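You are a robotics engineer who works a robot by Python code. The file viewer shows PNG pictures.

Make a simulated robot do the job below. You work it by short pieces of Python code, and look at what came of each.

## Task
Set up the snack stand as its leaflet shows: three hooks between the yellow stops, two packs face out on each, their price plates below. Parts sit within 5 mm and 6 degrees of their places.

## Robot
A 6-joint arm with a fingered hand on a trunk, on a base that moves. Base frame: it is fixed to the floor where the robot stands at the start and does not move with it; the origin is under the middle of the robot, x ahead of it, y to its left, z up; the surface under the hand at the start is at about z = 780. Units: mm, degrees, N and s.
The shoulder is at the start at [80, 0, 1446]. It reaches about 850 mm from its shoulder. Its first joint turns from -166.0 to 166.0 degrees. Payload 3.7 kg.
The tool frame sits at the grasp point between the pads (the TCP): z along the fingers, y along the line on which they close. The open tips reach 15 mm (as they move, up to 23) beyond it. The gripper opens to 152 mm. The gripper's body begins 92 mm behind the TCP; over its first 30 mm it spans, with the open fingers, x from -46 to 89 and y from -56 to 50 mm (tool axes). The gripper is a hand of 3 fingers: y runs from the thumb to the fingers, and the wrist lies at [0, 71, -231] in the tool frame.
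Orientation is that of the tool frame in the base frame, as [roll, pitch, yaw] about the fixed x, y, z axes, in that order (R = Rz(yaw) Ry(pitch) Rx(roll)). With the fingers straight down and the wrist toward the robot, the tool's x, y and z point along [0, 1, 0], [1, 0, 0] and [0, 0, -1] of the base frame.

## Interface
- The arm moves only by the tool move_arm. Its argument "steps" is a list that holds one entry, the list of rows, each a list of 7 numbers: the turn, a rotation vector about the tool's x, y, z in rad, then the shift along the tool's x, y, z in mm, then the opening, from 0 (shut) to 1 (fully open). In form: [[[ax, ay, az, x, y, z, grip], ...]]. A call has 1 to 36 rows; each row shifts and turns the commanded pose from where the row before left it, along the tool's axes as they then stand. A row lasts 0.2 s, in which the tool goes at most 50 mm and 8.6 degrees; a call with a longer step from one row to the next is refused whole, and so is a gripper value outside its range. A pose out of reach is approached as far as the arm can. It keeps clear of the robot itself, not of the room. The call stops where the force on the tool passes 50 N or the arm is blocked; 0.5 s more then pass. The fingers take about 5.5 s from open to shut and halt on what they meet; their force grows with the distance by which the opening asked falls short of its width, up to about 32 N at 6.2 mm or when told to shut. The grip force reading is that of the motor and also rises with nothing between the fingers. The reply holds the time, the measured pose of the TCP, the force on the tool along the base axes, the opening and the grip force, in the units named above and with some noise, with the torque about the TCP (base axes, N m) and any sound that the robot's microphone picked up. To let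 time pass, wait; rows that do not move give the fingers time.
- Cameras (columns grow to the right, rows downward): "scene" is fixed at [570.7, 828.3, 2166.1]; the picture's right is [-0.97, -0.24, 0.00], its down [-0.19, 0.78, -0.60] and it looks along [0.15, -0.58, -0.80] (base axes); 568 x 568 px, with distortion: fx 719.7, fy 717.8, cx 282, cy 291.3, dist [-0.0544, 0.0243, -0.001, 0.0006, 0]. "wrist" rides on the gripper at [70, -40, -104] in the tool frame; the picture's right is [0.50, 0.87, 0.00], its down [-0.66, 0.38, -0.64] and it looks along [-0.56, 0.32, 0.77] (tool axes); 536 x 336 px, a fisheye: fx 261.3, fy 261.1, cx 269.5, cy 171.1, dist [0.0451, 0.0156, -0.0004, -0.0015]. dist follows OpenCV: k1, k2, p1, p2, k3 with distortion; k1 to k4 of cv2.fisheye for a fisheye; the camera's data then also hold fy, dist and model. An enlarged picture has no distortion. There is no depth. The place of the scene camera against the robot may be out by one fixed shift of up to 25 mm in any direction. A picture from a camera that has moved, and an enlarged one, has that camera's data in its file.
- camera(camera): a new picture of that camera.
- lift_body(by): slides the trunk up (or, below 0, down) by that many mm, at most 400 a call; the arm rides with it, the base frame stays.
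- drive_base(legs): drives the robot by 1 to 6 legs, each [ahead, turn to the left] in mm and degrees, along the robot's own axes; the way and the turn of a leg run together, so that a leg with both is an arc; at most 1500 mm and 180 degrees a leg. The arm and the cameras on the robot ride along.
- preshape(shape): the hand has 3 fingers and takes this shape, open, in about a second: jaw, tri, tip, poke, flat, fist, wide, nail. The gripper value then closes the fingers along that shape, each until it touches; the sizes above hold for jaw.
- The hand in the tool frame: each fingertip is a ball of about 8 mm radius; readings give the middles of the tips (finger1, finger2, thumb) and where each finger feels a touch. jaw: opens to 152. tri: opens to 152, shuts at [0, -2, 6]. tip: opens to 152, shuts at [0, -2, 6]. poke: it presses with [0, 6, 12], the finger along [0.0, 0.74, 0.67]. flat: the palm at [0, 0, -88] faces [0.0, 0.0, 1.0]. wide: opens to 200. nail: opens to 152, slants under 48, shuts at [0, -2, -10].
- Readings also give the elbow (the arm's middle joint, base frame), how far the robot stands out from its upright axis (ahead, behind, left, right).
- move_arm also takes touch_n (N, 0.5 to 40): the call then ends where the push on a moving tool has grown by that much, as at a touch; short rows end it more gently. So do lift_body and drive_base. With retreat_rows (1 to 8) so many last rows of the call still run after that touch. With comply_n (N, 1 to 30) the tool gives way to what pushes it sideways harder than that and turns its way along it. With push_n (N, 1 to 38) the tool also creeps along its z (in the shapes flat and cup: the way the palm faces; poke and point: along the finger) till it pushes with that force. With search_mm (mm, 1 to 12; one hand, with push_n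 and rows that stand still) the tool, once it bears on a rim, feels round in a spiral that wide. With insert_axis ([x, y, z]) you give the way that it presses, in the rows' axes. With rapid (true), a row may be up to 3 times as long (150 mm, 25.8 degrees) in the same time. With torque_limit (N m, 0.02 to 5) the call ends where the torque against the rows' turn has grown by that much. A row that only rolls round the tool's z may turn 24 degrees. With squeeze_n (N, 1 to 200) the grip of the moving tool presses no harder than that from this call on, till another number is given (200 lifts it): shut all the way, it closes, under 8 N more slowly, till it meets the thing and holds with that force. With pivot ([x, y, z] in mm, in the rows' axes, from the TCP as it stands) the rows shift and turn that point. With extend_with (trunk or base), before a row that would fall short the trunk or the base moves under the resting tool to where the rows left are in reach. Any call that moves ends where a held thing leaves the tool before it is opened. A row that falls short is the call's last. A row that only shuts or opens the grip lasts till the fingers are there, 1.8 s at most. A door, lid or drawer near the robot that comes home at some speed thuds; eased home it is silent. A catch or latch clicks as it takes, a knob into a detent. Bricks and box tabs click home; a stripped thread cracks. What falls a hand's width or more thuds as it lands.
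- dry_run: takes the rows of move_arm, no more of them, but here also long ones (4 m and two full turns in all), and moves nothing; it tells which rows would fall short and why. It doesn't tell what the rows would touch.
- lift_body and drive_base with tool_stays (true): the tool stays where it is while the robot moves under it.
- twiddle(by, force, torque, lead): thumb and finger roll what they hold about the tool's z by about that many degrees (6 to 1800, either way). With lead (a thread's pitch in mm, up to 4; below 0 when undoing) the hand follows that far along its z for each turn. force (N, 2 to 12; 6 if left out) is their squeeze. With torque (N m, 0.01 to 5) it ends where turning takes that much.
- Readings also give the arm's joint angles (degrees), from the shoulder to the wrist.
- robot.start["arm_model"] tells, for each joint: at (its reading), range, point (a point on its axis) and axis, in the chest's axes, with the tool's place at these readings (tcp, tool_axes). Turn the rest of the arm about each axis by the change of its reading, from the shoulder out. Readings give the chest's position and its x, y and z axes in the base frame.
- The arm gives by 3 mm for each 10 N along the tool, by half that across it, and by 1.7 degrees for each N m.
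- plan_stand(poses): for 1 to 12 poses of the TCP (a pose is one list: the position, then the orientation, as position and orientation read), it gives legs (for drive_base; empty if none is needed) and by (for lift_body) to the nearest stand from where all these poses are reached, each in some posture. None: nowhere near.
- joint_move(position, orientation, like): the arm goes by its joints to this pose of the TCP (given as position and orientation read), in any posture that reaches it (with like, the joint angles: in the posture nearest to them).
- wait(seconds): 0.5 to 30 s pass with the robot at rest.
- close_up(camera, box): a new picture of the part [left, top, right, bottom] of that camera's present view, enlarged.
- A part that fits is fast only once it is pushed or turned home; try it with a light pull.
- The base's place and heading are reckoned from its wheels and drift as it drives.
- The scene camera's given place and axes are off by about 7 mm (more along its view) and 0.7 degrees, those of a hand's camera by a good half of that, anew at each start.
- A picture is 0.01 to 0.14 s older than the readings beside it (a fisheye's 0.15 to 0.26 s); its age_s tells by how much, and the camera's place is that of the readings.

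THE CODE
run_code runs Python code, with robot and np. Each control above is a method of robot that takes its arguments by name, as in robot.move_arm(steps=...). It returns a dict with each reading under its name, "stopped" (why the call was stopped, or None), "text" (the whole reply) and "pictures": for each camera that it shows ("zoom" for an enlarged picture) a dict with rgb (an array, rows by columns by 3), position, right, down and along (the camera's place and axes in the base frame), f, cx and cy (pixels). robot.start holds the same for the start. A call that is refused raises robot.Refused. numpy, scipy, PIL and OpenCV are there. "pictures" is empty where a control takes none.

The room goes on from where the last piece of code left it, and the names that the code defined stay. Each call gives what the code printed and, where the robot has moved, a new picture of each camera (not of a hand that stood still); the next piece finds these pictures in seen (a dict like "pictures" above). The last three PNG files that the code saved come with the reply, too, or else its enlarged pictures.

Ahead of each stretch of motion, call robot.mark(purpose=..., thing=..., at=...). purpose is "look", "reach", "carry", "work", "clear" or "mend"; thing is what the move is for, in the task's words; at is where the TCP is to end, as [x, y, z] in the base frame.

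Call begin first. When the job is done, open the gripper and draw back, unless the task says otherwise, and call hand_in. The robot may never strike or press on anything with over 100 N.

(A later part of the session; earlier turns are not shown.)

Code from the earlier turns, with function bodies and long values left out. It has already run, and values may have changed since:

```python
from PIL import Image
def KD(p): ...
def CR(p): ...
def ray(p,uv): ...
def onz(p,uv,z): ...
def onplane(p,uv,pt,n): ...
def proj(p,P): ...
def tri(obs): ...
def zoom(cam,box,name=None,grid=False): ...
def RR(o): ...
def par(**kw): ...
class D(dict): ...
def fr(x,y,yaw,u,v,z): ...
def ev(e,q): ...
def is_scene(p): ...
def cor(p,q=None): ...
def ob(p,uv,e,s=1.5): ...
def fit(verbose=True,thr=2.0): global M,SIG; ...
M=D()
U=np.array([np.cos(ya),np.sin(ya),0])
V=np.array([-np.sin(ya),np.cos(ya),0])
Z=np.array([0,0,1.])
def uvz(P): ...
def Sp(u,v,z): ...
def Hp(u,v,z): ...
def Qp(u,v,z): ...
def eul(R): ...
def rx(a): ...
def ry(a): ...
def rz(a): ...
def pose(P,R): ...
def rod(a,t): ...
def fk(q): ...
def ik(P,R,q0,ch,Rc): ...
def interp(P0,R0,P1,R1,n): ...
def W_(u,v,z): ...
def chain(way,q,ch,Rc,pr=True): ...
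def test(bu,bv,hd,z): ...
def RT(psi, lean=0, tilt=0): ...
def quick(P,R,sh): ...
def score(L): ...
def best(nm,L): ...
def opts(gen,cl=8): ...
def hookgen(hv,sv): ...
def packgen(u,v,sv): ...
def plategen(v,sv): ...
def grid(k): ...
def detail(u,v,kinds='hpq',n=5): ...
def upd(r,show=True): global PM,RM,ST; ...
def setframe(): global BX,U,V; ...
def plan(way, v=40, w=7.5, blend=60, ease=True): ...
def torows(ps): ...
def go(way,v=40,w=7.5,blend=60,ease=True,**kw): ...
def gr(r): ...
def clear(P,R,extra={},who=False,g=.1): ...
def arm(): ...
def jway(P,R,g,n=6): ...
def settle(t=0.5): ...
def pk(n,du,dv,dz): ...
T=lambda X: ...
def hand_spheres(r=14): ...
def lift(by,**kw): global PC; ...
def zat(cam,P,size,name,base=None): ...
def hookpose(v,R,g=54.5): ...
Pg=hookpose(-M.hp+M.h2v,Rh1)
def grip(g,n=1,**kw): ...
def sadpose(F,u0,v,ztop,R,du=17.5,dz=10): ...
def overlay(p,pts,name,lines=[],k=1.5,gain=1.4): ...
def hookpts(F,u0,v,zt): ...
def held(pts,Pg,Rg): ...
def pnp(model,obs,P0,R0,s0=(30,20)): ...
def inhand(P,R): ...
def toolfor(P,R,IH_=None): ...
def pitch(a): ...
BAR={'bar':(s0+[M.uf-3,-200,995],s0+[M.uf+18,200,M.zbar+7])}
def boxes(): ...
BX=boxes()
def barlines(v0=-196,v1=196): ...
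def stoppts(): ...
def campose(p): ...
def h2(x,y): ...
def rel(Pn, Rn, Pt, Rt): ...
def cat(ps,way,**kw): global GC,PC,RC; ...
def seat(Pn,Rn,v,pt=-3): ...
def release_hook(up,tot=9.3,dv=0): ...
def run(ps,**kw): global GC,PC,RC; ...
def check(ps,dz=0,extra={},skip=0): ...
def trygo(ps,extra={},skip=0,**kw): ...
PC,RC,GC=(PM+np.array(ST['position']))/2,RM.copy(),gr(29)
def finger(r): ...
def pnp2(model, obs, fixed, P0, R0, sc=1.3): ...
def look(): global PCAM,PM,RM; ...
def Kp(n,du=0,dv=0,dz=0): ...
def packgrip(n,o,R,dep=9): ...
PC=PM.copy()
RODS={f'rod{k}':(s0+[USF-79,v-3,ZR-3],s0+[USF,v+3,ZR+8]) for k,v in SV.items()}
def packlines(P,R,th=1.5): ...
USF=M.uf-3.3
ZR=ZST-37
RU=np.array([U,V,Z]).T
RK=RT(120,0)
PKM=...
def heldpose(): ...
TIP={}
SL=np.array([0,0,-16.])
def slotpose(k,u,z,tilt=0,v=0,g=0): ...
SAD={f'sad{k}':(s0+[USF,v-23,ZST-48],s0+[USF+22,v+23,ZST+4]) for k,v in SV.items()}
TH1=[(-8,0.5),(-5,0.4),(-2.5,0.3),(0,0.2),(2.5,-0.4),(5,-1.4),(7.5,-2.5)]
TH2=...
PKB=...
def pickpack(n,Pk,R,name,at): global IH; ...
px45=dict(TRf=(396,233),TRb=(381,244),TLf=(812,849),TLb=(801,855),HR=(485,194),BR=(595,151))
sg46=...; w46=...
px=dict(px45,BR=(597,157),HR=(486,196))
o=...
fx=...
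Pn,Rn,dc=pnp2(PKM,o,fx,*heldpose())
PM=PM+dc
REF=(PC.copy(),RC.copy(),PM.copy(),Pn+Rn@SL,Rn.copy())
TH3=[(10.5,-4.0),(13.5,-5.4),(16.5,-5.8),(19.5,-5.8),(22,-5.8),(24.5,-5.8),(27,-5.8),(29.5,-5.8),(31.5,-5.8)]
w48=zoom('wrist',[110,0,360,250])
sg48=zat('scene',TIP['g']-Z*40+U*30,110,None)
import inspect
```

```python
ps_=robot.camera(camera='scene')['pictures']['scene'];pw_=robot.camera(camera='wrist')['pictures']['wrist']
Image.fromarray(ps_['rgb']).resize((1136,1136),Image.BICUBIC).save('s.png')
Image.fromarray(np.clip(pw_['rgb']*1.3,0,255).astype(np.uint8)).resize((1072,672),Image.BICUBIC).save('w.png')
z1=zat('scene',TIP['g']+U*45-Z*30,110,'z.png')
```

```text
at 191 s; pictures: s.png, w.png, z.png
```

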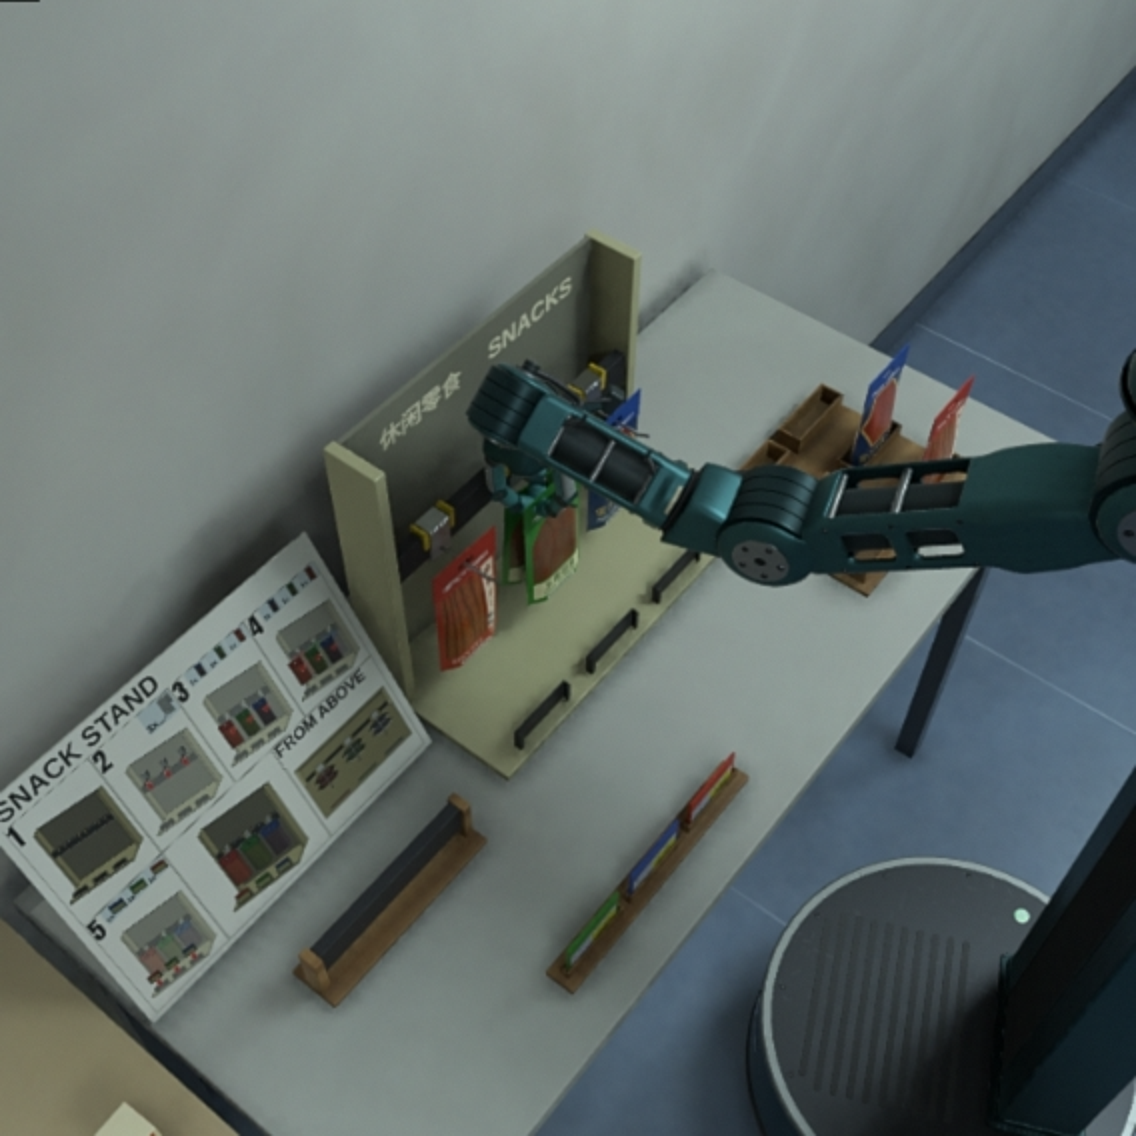

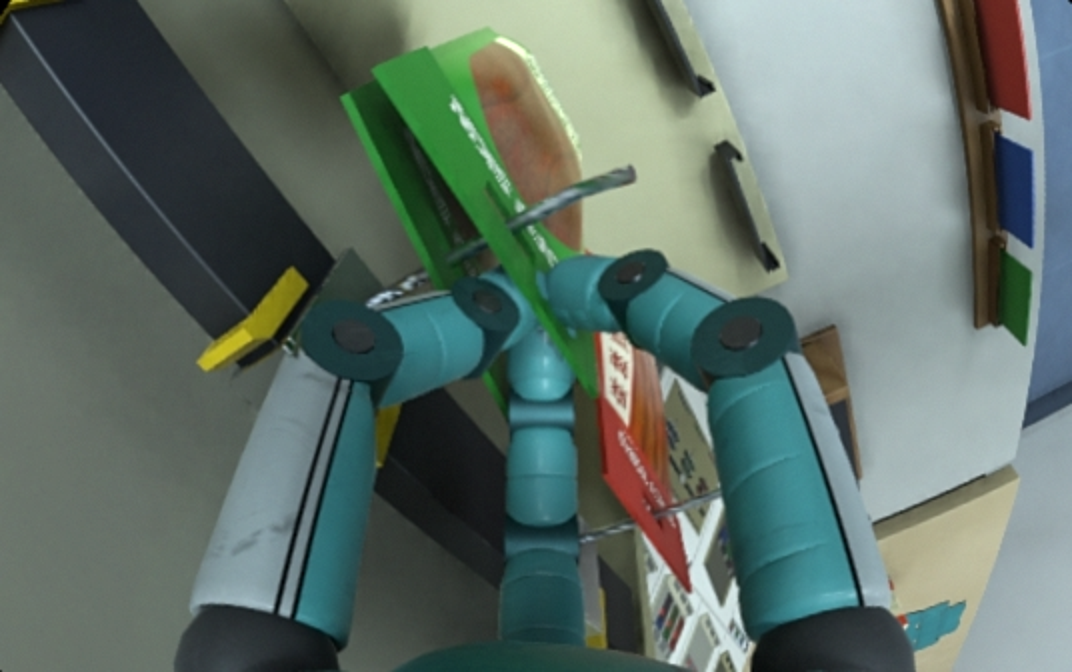

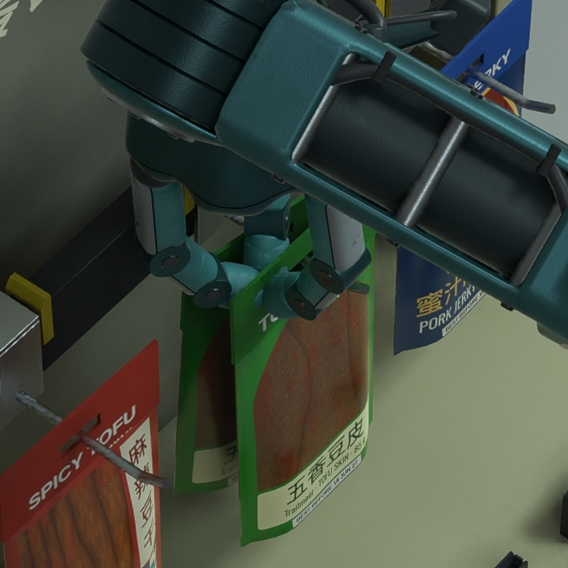

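```python
print(BAR,SAD,RODS,BX.keys())
def slotpose2(k,u,z,tilt=0,v=0,g=0,yaw=0):
    pc,rc,pm,s,rn=REF;dR=rod(Z,np.radians(yaw))@pitch(-tilt)@rn.T
    return pc+(TIP[k]+U*u+Z*z+V*v+dR@(pm-s)-pm),dR@rc,g
for u in (31.5,38,40):
  for t in (0,4,8):
    print(u,t,[clear(*slotpose2('g',u,-5.8,t,yaw=y)[:2],{**BAR,**SAD},True,0) for y in (0,5,10)])
print(uvz(TIP['g']),uvz(TIP['r']),uvz(TIP['b']),ZR)
pw=zoom('wrist',[130,10,330,210],'w.png')
```

```text
{'bar': (array([882.95, -16.55, 995.  ]), array([ 903.95,  383.45, 1042.72]))} {'sadr': (array([881.1 , 291.55, 989.75]), array([ 903.1 ,  337.55, 1041.75])), 'sadg': (array([881.1 , 161.45, 989.75]), array([ 903.1 ,  207.45, 1041.75])), 'sadb': (array([881.1 ,  31.35, 989.75]), array([ 903.1 ,   77.35, 1041.75]))} {'rodr': (array([801.49, 312.71, 998.73]), array([ 880.49,  318.71, 1009.73])), 'rodg': (array([801.49, 182.61, 998.73]), array([ 880.49,  188.61, 1009.73])), 'rodb': (array([801.49,  52.51, 998.73]), array([ 880.49,   58.51, 1009.73]))} dict_keys(['back', 'L', 'R', 'table', 'wall', 'leaf0', 'leaf1', 'leaf2', 'leaf3'])
31.5 0 [(11.8, 'bar', 10), (11.2, 'sadg', 17), (10.5, 'sadg', 17)]
31.5 4 [(15.6, 'bar', 10), (15.4, 'sadg', 17), (14.6, 'sadg', 17)]
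31.5 8 [(19.5, 'bar', 10), (19.5, 'sadg', 17), (18.7, 'sadg', 17)]
38 0 [(5.6, 'bar', 10), (6.1, 'sadg', 17), (5.5, 'sadg', 17)]
38 4 [(9.5, 'bar', 10), (10.1, 'sadg', 17), (9.4, 'sadg', 17)]
38 8 [(13.4, 'bar', 10), (14.0, 'sadg', 16), (13.3, 'sadg', 17)]
40 0 [(3.7, 'bar', 10), (4.7, 'sadg', 17), (4.1, 'sadg', 17)]
40 4 [(7.6, 'bar', 10), (8.6, 'sadg', 17), (8.0, 'sadg', 17)]
40 8 [(11.5, 'bar', 10), (12.0, 'sadg', 16), (11.6, 'sadg', 16)]
[ 803.55  184.55 1005.  ] [ 803.66  314.65 1004.34] [ 803.32   53.95 1005.41] 1000.7489346977093
at 191 s; pictures: w.png
```

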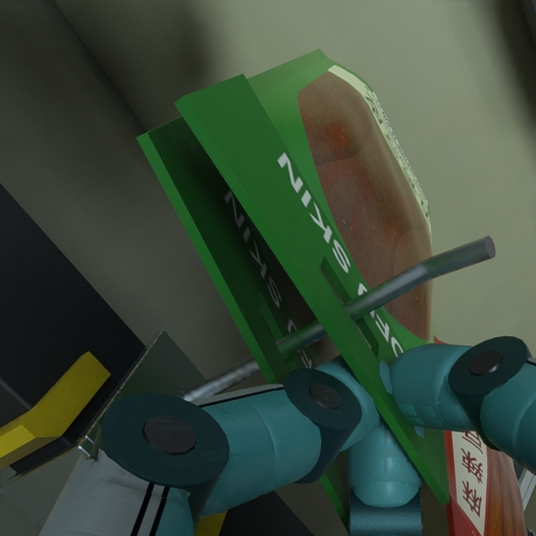

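```python
ps=[slotpose2('g',u,z,t,yaw=y) for u,z,t,y in [(32.5,-5.8,0.2,2),(34,-5.7,0.6,4.5),(36,-5.6,1.2,7),(38,-5.5,1.7,9),(39.5,-5.4,2,10)]]
robot.mark(purpose='work',thing='first green pack (push it back along the hook)',at=list(ps[-1][0]))
ok=trygo(ps,extra={**BAR,**SAD},touch_n=3)
p0=look()
pw=zoom('wrist',[130,10,330,210],'w.png')
z1=zat('scene',TIP['g']+U*45-Z*50,110,'z.png')
```

```text
rows 5 ikerr 0.0 margin (17.8, 0) minelbow 60 clear (6.7, 'sadg', 17, 4) elbowz 1158 qend [   7.   48.   67.  -40.  -93. -124.]
every row is in reach
stopped: None | t 192.7 uvz [ 841.1   208.39 1014.  ] F [-0.04 -0.67 -1.1 ] T [ 0.04 -0.    0.  ] w 0.0 gf 21.0
  tips [[8.3, 4.8, 6.0], [-5.6, 2.8, 4.8], [-0.1, -5.9, 5.3]] q [6.7, 48.8, 0.0, 66.2, -39.9, -93.6, -124.1] chest [223.6, 1.3, 1358.6] {'touch': [[4.1, 1.9, 6.5], None, None], "joints allow a turn about the tool's z of": [50.0, -50.0]}
  err [0.46 0.29 0.88] [0.02 0.41 0.  ]
stopped: None | t 193.2 uvz [ 841.19  208.43 1014.  ] F [-0.7  -0.41 -0.4 ] T [ 0.01 -0.01 -0.02] w 0.0 gf 20.8
  tips [[8.3, 4.8, 6.0], [-5.6, 2.8, 4.8], [-0.1, -5.9, 5.3]] q [6.7, 48.8, 0.0, 66.2, -39.9, -93.6, -124.0] chest [223.6, 1.3, 1358.6] {'mean force': [-0.47, 0.04, -1.03], 'touch': [[4.4, 2.1, 6.1], None, None]}
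  cam-read [-0.02 -0.82  1.11] off(cam) [ 0.54 -0.49  1.99] off(read) [0.55 0.33 0.88] [ 0.06  0.46 -0.2 ]
at 193 s; pictures: scene, wrist, w.png, z.png
```

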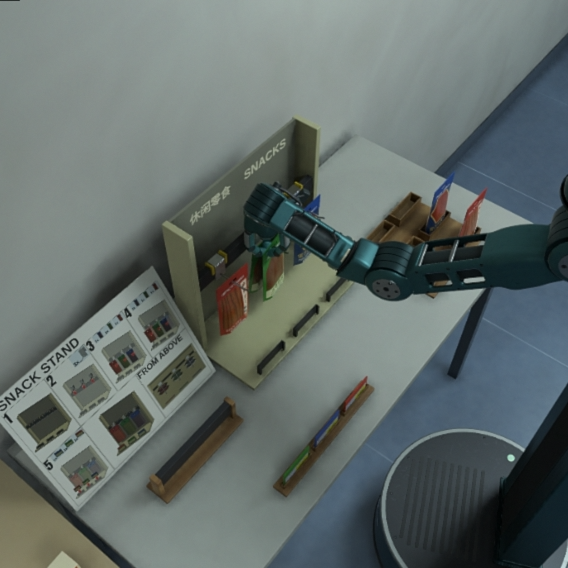

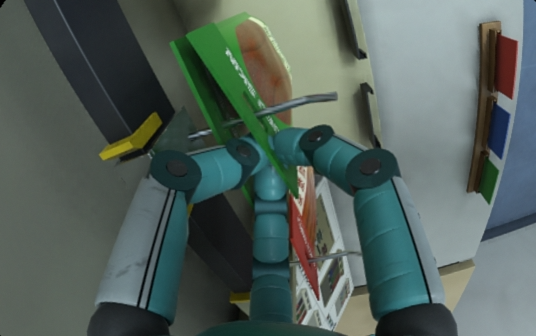

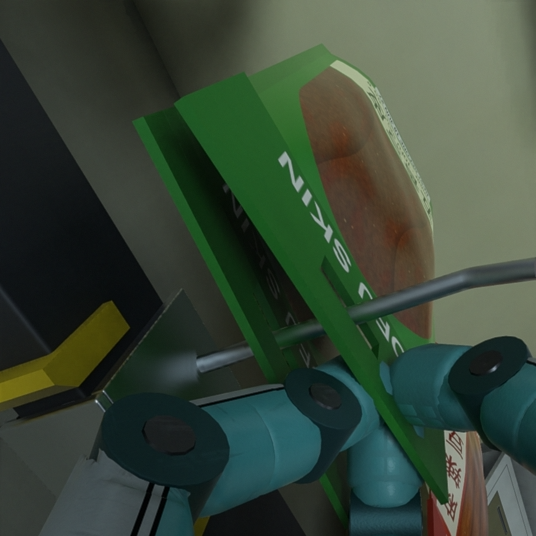

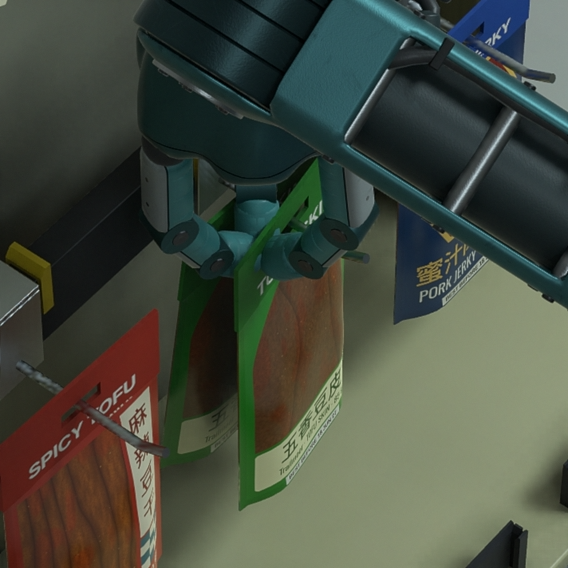

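```python
print(PKM)
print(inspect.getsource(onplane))
c=cor(pw)
def rodu(p,uv,k):
    # closest point of a pixel's ray to the rod's axis -> u
    c=cor(p);o=np.array(c['position'],float);d=ray(c,uv)
    if isinstance(d,tuple): o,d=d
    A=W_(0,uvz(TIP[k])[1],ZR-0.5)
    t=np.linalg.lstsq(np.array([U,-d]).T,o-A,rcond=None)[0]
    return round(float(t[0]),1),round(float(np.linalg.norm(A+U*t[0]-o-d*t[1])),1)
print([rodu(pw,x,'g') for x in [(197,363),(277,342),(352,315)]])
for x in [(133,118),(345,525),(265,380)]: print(uvz(onplane(c,x,ZR+13.5)))
Pg,Rg=pnp(PKM,[(pw,'TRb',(133,118)),(pw,'TRf',(143,116)),(z1,'HL',(178,300)),(z1,'BL',(162,465))],W_(860,184.5,ZR+13.5),RU)
overlay(pw,[], 'w2.png',packlines(Pg,Rg,1),k=2)
overlay(z1,[Pg+Rg@np.array(v,float) for v in PKM.values()], 'z2.png',packlines(Pg,Rg,1),k=2)
```

```text
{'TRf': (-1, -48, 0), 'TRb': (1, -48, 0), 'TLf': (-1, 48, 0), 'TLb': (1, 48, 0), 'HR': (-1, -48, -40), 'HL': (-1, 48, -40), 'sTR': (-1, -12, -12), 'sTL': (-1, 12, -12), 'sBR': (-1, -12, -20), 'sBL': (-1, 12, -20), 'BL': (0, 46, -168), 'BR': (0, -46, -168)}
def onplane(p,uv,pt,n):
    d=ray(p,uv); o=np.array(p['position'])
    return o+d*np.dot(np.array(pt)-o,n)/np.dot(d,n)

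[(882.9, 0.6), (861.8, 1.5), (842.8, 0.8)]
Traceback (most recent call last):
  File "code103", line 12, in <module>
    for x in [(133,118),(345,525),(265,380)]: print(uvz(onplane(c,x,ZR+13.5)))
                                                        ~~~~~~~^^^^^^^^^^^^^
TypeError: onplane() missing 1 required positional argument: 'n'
at 193 s; pictures: none, as the robot has not moved
```

```python
for x in [(133,118),(345,525),(265,380)]: print(uvz(onplane(c,x,Z*(ZR+13.5),Z)))
Pg,Rg=pnp(PKM,[(pw,'TRb',(133,118)),(pw,'TRf',(143,116)),(z1,'HL',(178,300)),(z1,'BL',(162,465))],W_(860,184.5,ZR+13.5),RU)
overlay(pw,[], 'w2.png',packlines(Pg,Rg,1),k=2)
overlay(z1,[Pg+Rg@np.array(v,float) for v in PKM.values()], 'z2.png',packlines(Pg,Rg,1),k=2)
```

```text
[ 860.55  135.74 1014.25]
[ 862.71  233.93 1014.25]
[ 862.63  187.79 1014.25]
pnp [ 861.92  183.85 1014.16] rot(u,v,z) [ 1.   -5.99 -2.19] res [-0.4  1.1  0.4 -1.1 -0.1  0.   0.   0. ] sig [0.46 0.24 0.88 0.31 0.27 0.39]
at 193 s; pictures: w2.png, z2.png
```

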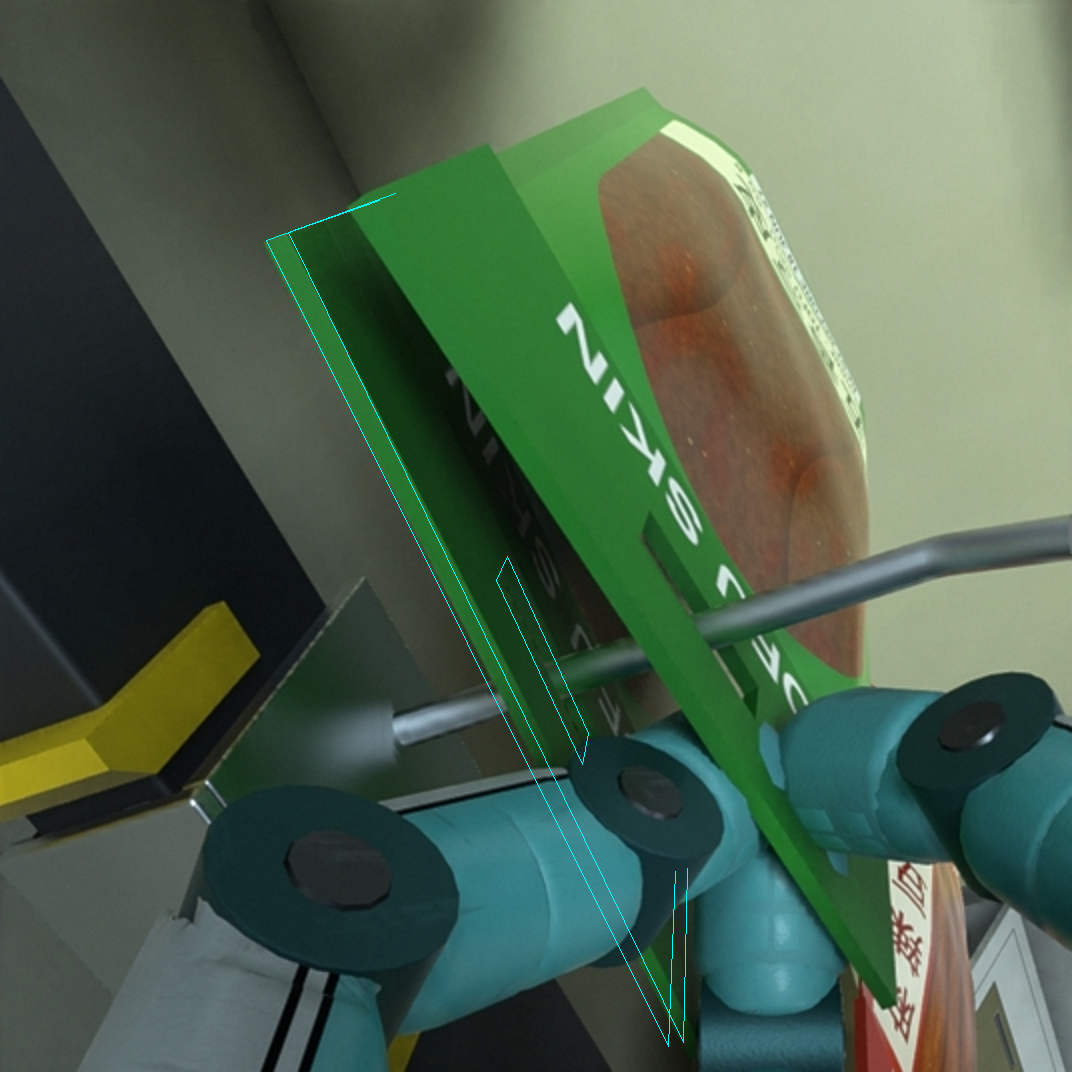

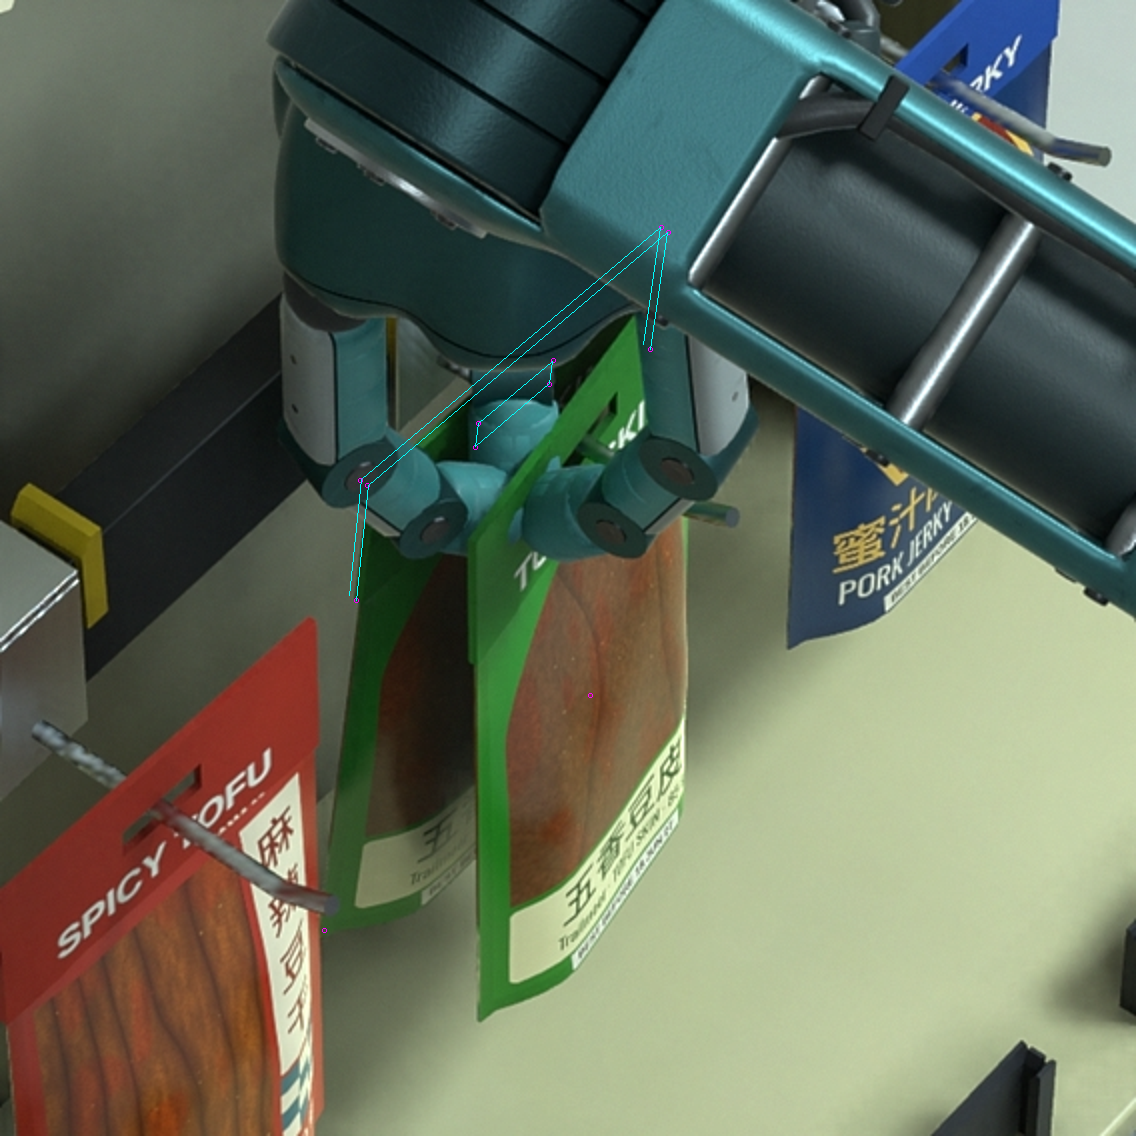

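```python
P2,R2=pnp(PKM,[(pw,'TRb',h2(348,207)),(pw,'HR',h2(488,144)),(pw,'sBR',h2(652,512)),(pw,'sBL',h2(759,690)),(pw,'TLf',h2(895,1008)),(pw,'BR',h2(643,88),2),(z1,'HL',h2(469,662)),(z1,'BL',h2(480,1021),2)],W_(843,184.5,ZR+15.5),RU)
print(uvz(P2+R2@SL),uvz(Pg+Rg@np.array([0,0,-12])))
print([rodu(pw,x,'g') for x in [h2(393,727),h2(553,683),h2(702,628)]])
overlay(pw,[W_(880.5,184.55,ZR)], 'w2.png',packlines(P2,R2,1),k=2)
```

```text
pnp [ 843.03  183.65 1017.89] rot(u,v,z) [ 0.01 -0.66  8.83] res [ 1.3  0.8  0.8  0.1 -1.6 -0.2 -1.1  0.1 -0.6 -0.2  0.3  1.4  3.9 -0.7  0.4 -2.1] sig [0.14 0.11 0.27 0.19 0.18 0.15]
[ 843.21  183.66 1001.89] [ 863.18  184.03 1002.23]
[(883.1, 0.6), (861.9, 1.3), (843.0, 0.4)]
at 193 s; pictures: w2.png
```

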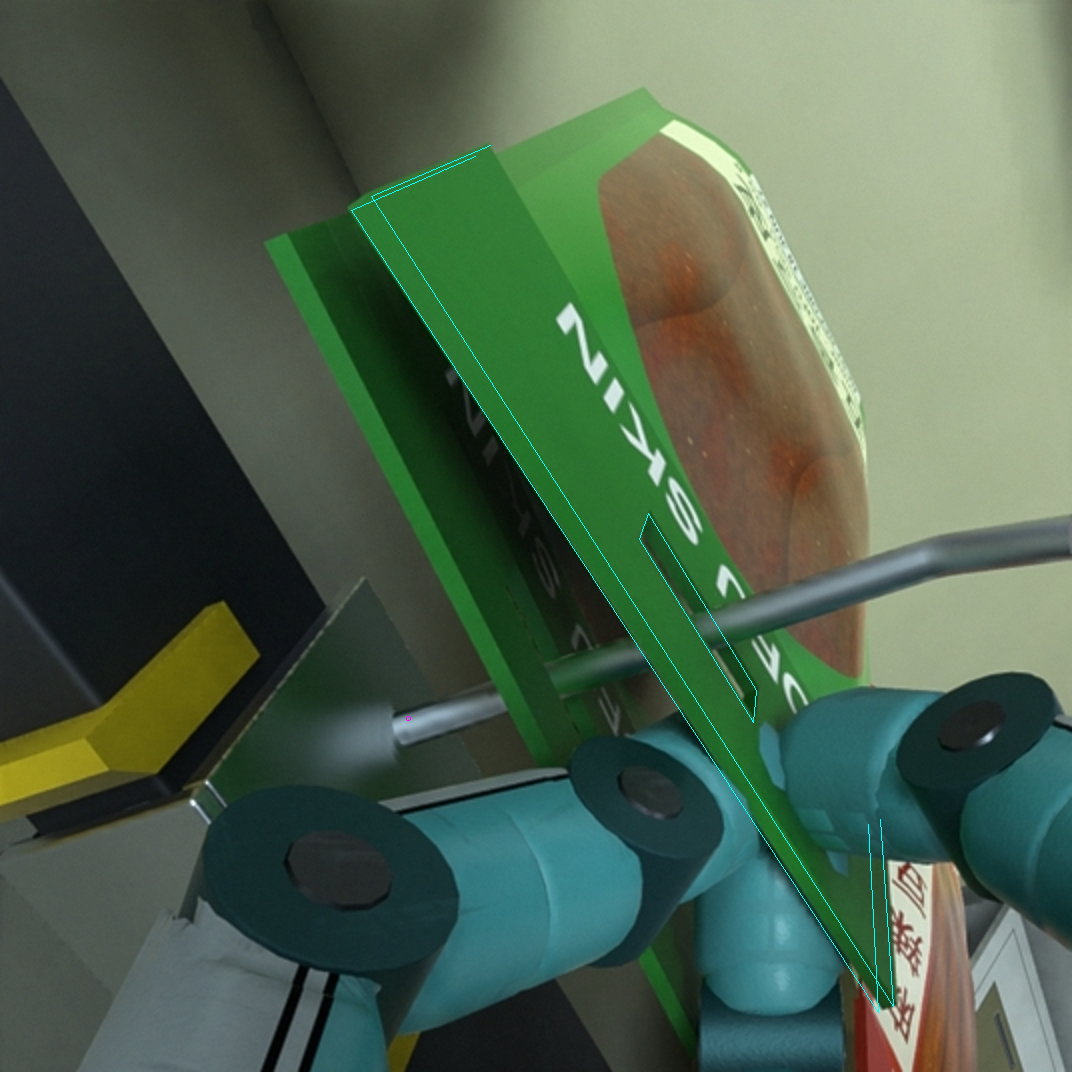

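```python
ps=[slotpose2('g',u,z,t,yaw=y) for u,z,t,y in [(38,-5.4,1.8,9),(36,-5.5,1.6,7),(34.2,-5.7,1.4,4.5),(33.2,-5.9,1.3,2.3)]]
robot.mark(purpose='carry',thing='second green pack',at=list(ps[-1][0]))
ok=trygo(ps,extra={**BAR,**SAD},touch_n=3)
assert ok
robot.mark(purpose='clear',thing='second green pack',at=list(PC+Z*34))
grip(0.086)
run(plan([(PC+Z*14,RC,GC),(PC+Z*34,RC,gr(19))],v=11,blend=5))
settle(1.0)
p0=look()
pw=zoom('wrist',[170,20,370,220],'w.png')
z1=zat('scene',TIP['g']+U*45-Z*50,110,'z.png')
overlay(pw,[], 'w2.png',packlines(W_(861,184.5,ZR+13.5),RU,1)+packlines(W_(837,184.5,ZR+13.5),RU,1),k=2)
overlay(z1,[], 'z2.png',packlines(W_(861,184.5,ZR+13.5),RU,1)+packlines(W_(837,184.5,ZR+13.5),RU,1),k=2)
```

```text
rows 4 ikerr 0.0 margin (18.1, 3) minelbow 62 clear (7.6, 'sadg', 17, 0) elbowz 1159 qend [   6.   51.   62.  -43.  -97. -117.]
every row is in reach
stopped: None | t 194.4 uvz [ 838.84  209.59 1014.8 ] F [-0.29 -0.34 -0.7 ] T [0.02 0.01 0.01] w 0.0 gf 20.6
  tips [[8.3, 4.8, 6.0], [-5.6, 2.8, 4.8], [-0.1, -5.9, 5.3]] q [6.2, 51.1, 0.0, 61.3, -42.5, -96.9, -117.0] chest [223.7, 1.3, 1358.6] {'touch': [[3.6, 2.3, 6.0], None, None], "joints allow a turn about the tool's z of": [40.0, -50.0]}
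  err [1.09 1.43 2.21] [-0.    0.24 -0.  ]
stopped: None | t 195.9 uvz [ 838.71  209.64 1015.3 ] F [ 0.53 -0.97 -0.2 ] T [-0.01 -0.01  0.02] w 13.6 gf 0.1
  tips [[13.9, 8.3, 5.9], [-11.5, 6.5, 6.5], [-0.3, -15.5, 5.6]] q [6.2, 51.2, 0.0, 61.3, -42.6, -96.9, -117.1] chest [223.5, 1.4, 1358.6] {'mean force': [-0.29, 0.13, -0.53], "joints allow a turn about the tool's z of": [40.0, -50.0]}
  err [0.96 1.49 2.71] [-0.08  0.18 -0.  ]
stopped: None | t 197.3 uvz [ 838.5   209.12 1046.5 ] F [ 0.22 -0.01 -0.9 ] T [-0.    0.01  0.02] w 22.1 gf 0.0
  tips [[15.7, 8.9, 5.1], [-16.0, 9.2, 6.0], [0.2, -19.0, 6.0]] q [6.3, 53.4, 0.0, 64.0, -43.1, -100.5, -120.5] chest [223.5, 1.4, 1358.6] {"joints allow a turn about the tool's z of": [50.0, -50.0]}
  err [ 0.75  0.96 -0.09] [-0.08  0.18 -0.  ]
stopped: None | t 198.3 uvz [ 838.41  209.08 1046.1 ] F [-0.18 -0.08 -0.7 ] T [0.02 0.03 0.01] w 22.1 gf 0.0
  tips [[15.7, 8.9, 5.1], [-16.0, 9.2, 6.0], [0.2, -19.0, 6.0]] q [6.3, 53.4, 0.0, 64.0, -43.0, -100.5, -120.5] chest [223.5, 1.4, 1358.6] {'mean force': [0.31, 0.21, -0.02]}
stopped: None | t 198.8 uvz [ 838.32  209.04 1046.1 ] F [0.79 0.45 0.2 ] T [-0.03 -0.01  0.01] w 22.1 gf 0.1
  tips [[15.7, 8.9, 5.1], [-16.0, 9.2, 6.0], [0.2, -19.0, 6.0]] q [6.3, 53.4, 0.0, 64.0, -43.0, -100.5, -120.5] chest [223.5, 1.4, 1358.6] {'mean force': [-0.02, -0.08, -0.29]}
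  cam-read [ 1.71 -1.28  2.6 ] off(cam) [ 2.27 -0.4   2.11] off(read) [ 0.57  0.88 -0.49] [-0.06  0.14  0.02]
at 199 s; pictures: scene, wrist, z.png, w2.png, z2.png
```

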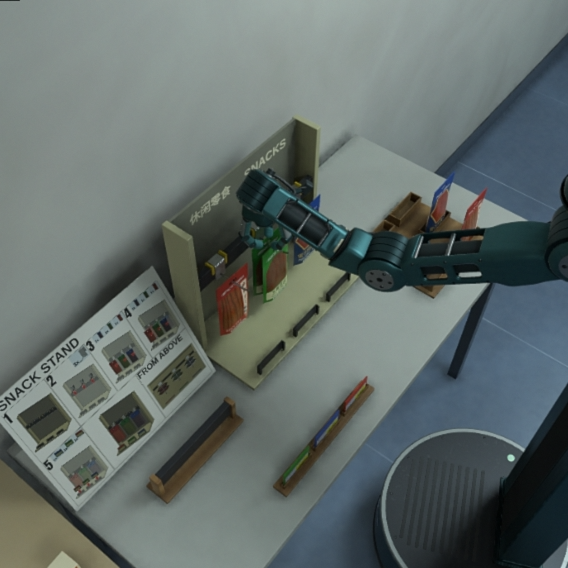

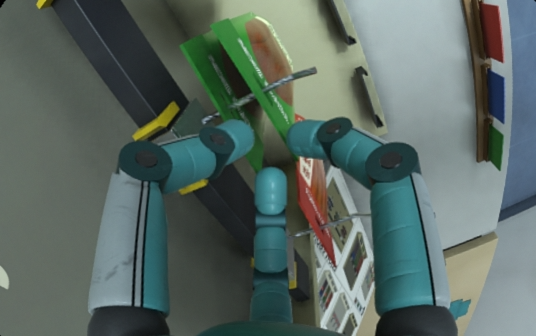

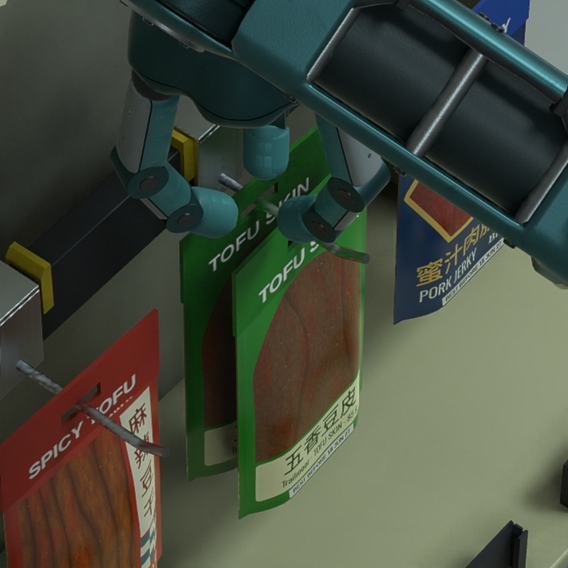

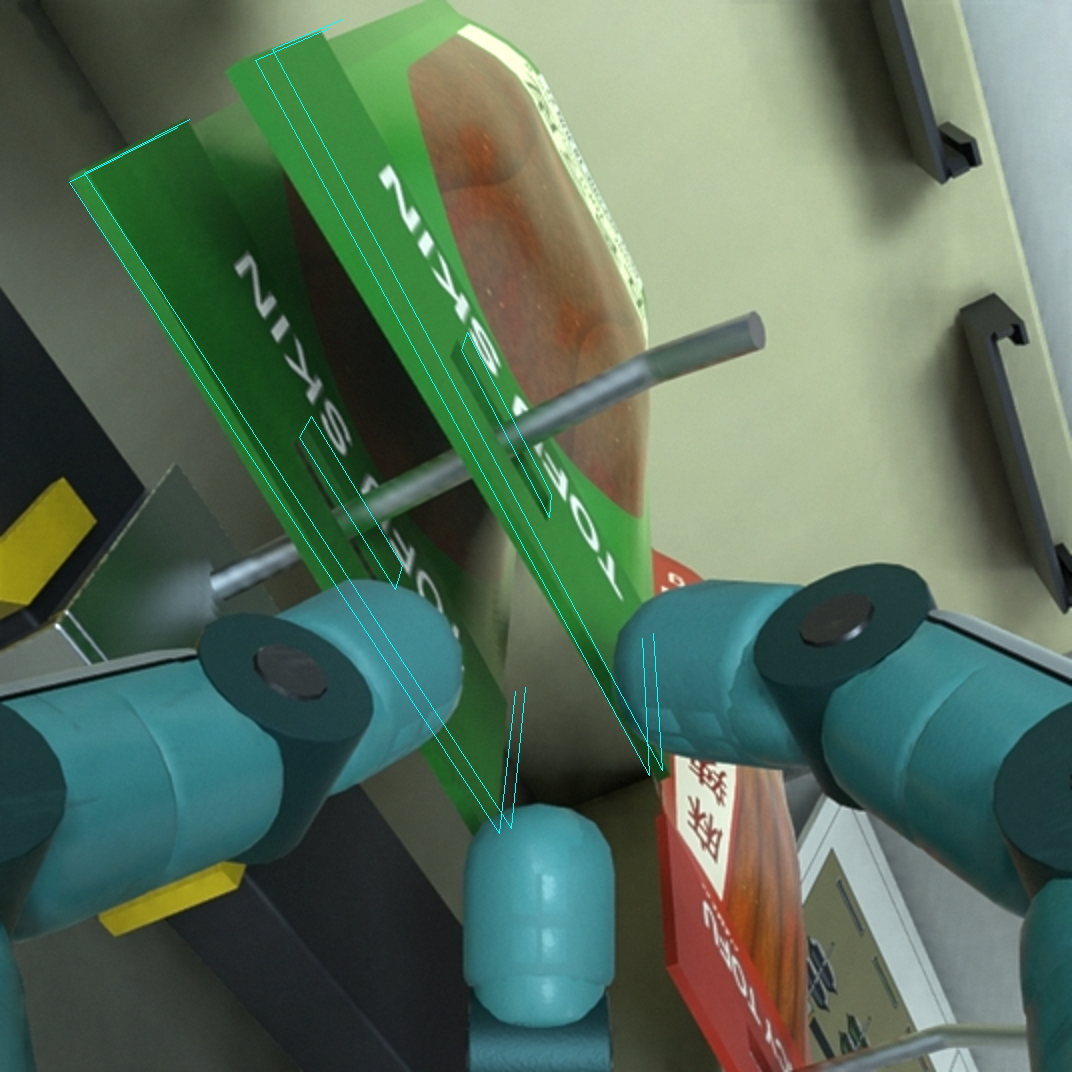

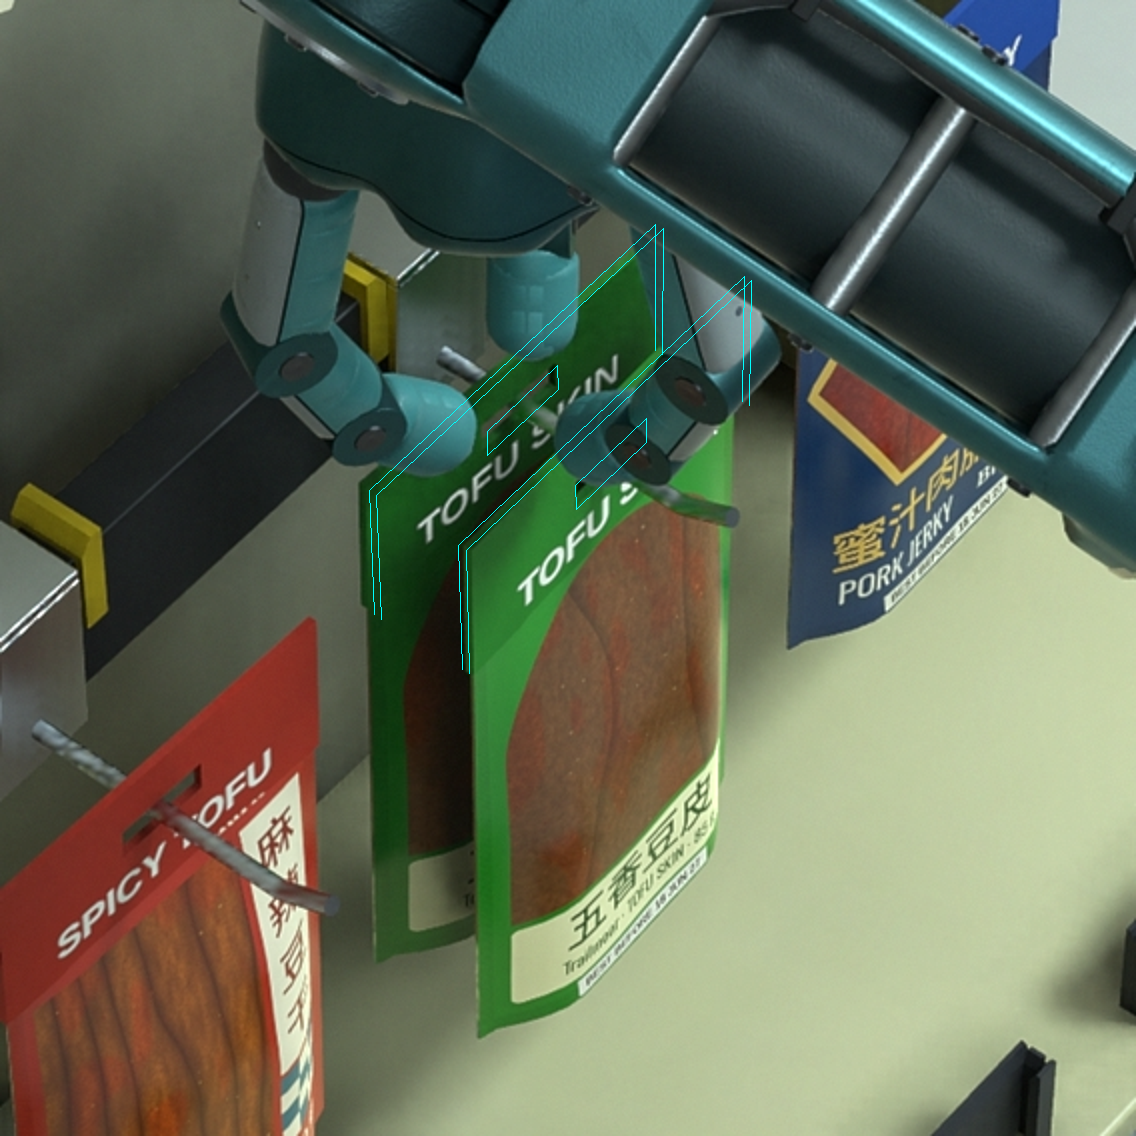

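```python
fx=[(pw,TIP['g'],h2(758,331))]
Pg,Rg,dc=pnp2(PKM,[(pw,'TRb',h2(70,179)),(pw,'HR',h2(190,120)),(z1,'TLb',h2(359,479)),(z1,'HL',h2(366,607)),(z1,'BL',h2(377,961))],fx,W_(860,184.5,ZR+13.5),RU)
P2,R2,dc=pnp2(PKM,[(pw,'TRb',h2(227,72)),(pw,'HR',h2(324,31)),(pw,'TLb',h2(657,781)),(pw,'TLf',h2(669,776)),(z1,'TLf',h2(471,551)),(z1,'BL',h2(481,1038))],fx,W_(837,184.5,ZR+13.5),RU)
print([rodu(pw,x,'g') for x in [h2(213,586),h2(335,522),h2(497,440)]])
c=cor(pw)
for x in [h2(70,179),h2(470,833),h2(227,72),h2(657,781)]: print(uvz(onplane(c,x,Z*(ZR+14.5),Z)))
```

```text
pnp2 [ 862.86  183.59 1014.16] rot [ 0.45 -0.79 -2.32] camshift [ 0.48 -0.81 -0.87] res [ 0.4 -0.4 -0.5  0.5 -0.7 -0.1  0.7 -0.2  0.2  0.1 -0.1 -0.2]
pnp2 [ 838.38  183.73 1013.31] rot [0.97 0.37 2.4 ] camshift [ 0.47 -0.33 -2.37] res [ 0.1 -0.2  0.2  0.7 -0.3 -0.1  0.2 -0.3 -0.1 -0.4  0.3 -0.3 -0.3 -0.3]
[(883.7, 0.7), (862.9, 0.3), (837.8, 0.2)]
[ 861.32  136.44 1015.25]
[ 865.39  229.79 1015.25]
[ 840.86  136.19 1015.25]
[ 837.16  232.94 1015.25]
at 199 s; pictures: none, as the robot has not moved
```

```python
print(PKB)
HUNG={'h'+k:(np.array([822 if k=='g' else 836,uvz(TIP[k])[1]-50,840.]),np.array([878,uvz(TIP[k])[1]+50,ZR+15])) for k in 'rgb'}
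def rackbox(n):
    c=uvz(Kp(n));return (c+[-2,-49,-170],c+[2,49,0])
Pk=packgrip('b2',24.5,RK,8);print(uvz(Pk))
EX={**BAR,**SAD,**RODS,**HUNG,'b2':rackbox('b2'),'r2':rackbox('r2')}
for psi in (122,128,134):
    ps=plan([(W_(790,150,1056),RT(psi),None),(W_(700,-170,1035),RT(psi),gr(21)),(Pk+35*Z,RK,gr(21))],v=42,blend=90)
    check(ps,extra=EX)
```

```text
{'g2': (array([ 748.31, -317.17,  783.51]), array([ 772.31, -221.17,  953.51])), 'b2': (array([ 658.15, -317.48,  783.51]), array([ 682.15, -221.48,  953.51])), 'r2': (array([ 568.1 , -317.78,  783.51]), array([ 592.1 , -221.78,  953.51]))}
[ 674.08 -245.86  950.37]
rows 14 ikerr 0.0 margin (6.1, 3) minelbow 70 clear (16.8, 'hg', 7, 0) elbowz 1104 qend [  64.   37.   85.  -13.  -84. -163.]
rows 14 ikerr 0.0 margin (7.5, 10) minelbow 70 clear (16.8, 'hg', 7, 0) elbowz 1102 qend [  64.   37.   85.  -13.  -84. -163.]
rows 14 ikerr 0.0 margin (3.6, 10) minelbow 71 clear (16.8, 'hg', 7, 0) elbowz 1100 qend [  64.   37.   85.  -13.  -84. -163.]
at 199 s; pictures: none, as the robot has not moved
```

```python
ps=plan([(W_(790,150,1056),RT(126),None),(W_(700,-170,1035),RT(124),gr(21)),(Pk+35*Z,RK,gr(21))],v=42,blend=90)
robot.mark(purpose='reach',thing='second blue pack',at=list(Pk))
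assert trygo(ps,extra=EX)
p0=look()
pw=zoom('wrist',[150,10,380,240],'w.png')
overlay(pw,[], 'w2.png',packlines(Kp('b2'),RU,1)+packlines(Kp('r2'),RU,1),k=2)
```

```text
rows 14 ikerr 0.0 margin (7.2, 3) minelbow 70 clear (16.8, 'hg', 7, 0) elbowz 1103 qend [  64.   37.   85.  -13.  -84. -163.]
every row is in reach
stopped: None | t 202.0 uvz [ 672.03 -245.26  987.6 ] F [ 0.52  0.55 -0.5 ] T [-0.01 -0.   -0.03] w 25.9 gf 0.1
  tips [[18.0, 9.7, 6.4], [-18.3, 11.9, 5.7], [0.4, -21.2, 6.2]] q [64.0, 37.1, 0.0, 85.4, -12.4, -84.7, -163.5] chest [223.4, 1.0, 1358.6] {"joints allow a turn about the tool's z of": [90.0, -10.0]}
  err [-2.05  0.6   2.23] [ 0.48  0.16 -0.19]
stopped: None | t 202.5 uvz [ 672.1  -244.91  987.9 ] F [-0.19  0.68 -0.1 ] T [-0.   -0.02  0.02] w 25.9 gf 0.1
  tips [[18.0, 9.7, 6.4], [-18.3, 11.9, 5.7], [0.4, -21.2, 6.2]] q [63.9, 37.0, 0.0, 85.6, -12.6, -84.7, -163.5] chest [223.4, 1.2, 1358.6] {'mean force': [-0.21, -0.07, 0.17]}
  cam-read [ 0.87 -0.62 -0.95] off(cam) [-1.12  0.33  1.59] off(read) [-1.98  0.95  2.53] [ 0.31  0.17 -0.08]
at 203 s; pictures: scene, wrist, w.png, w2.png
```

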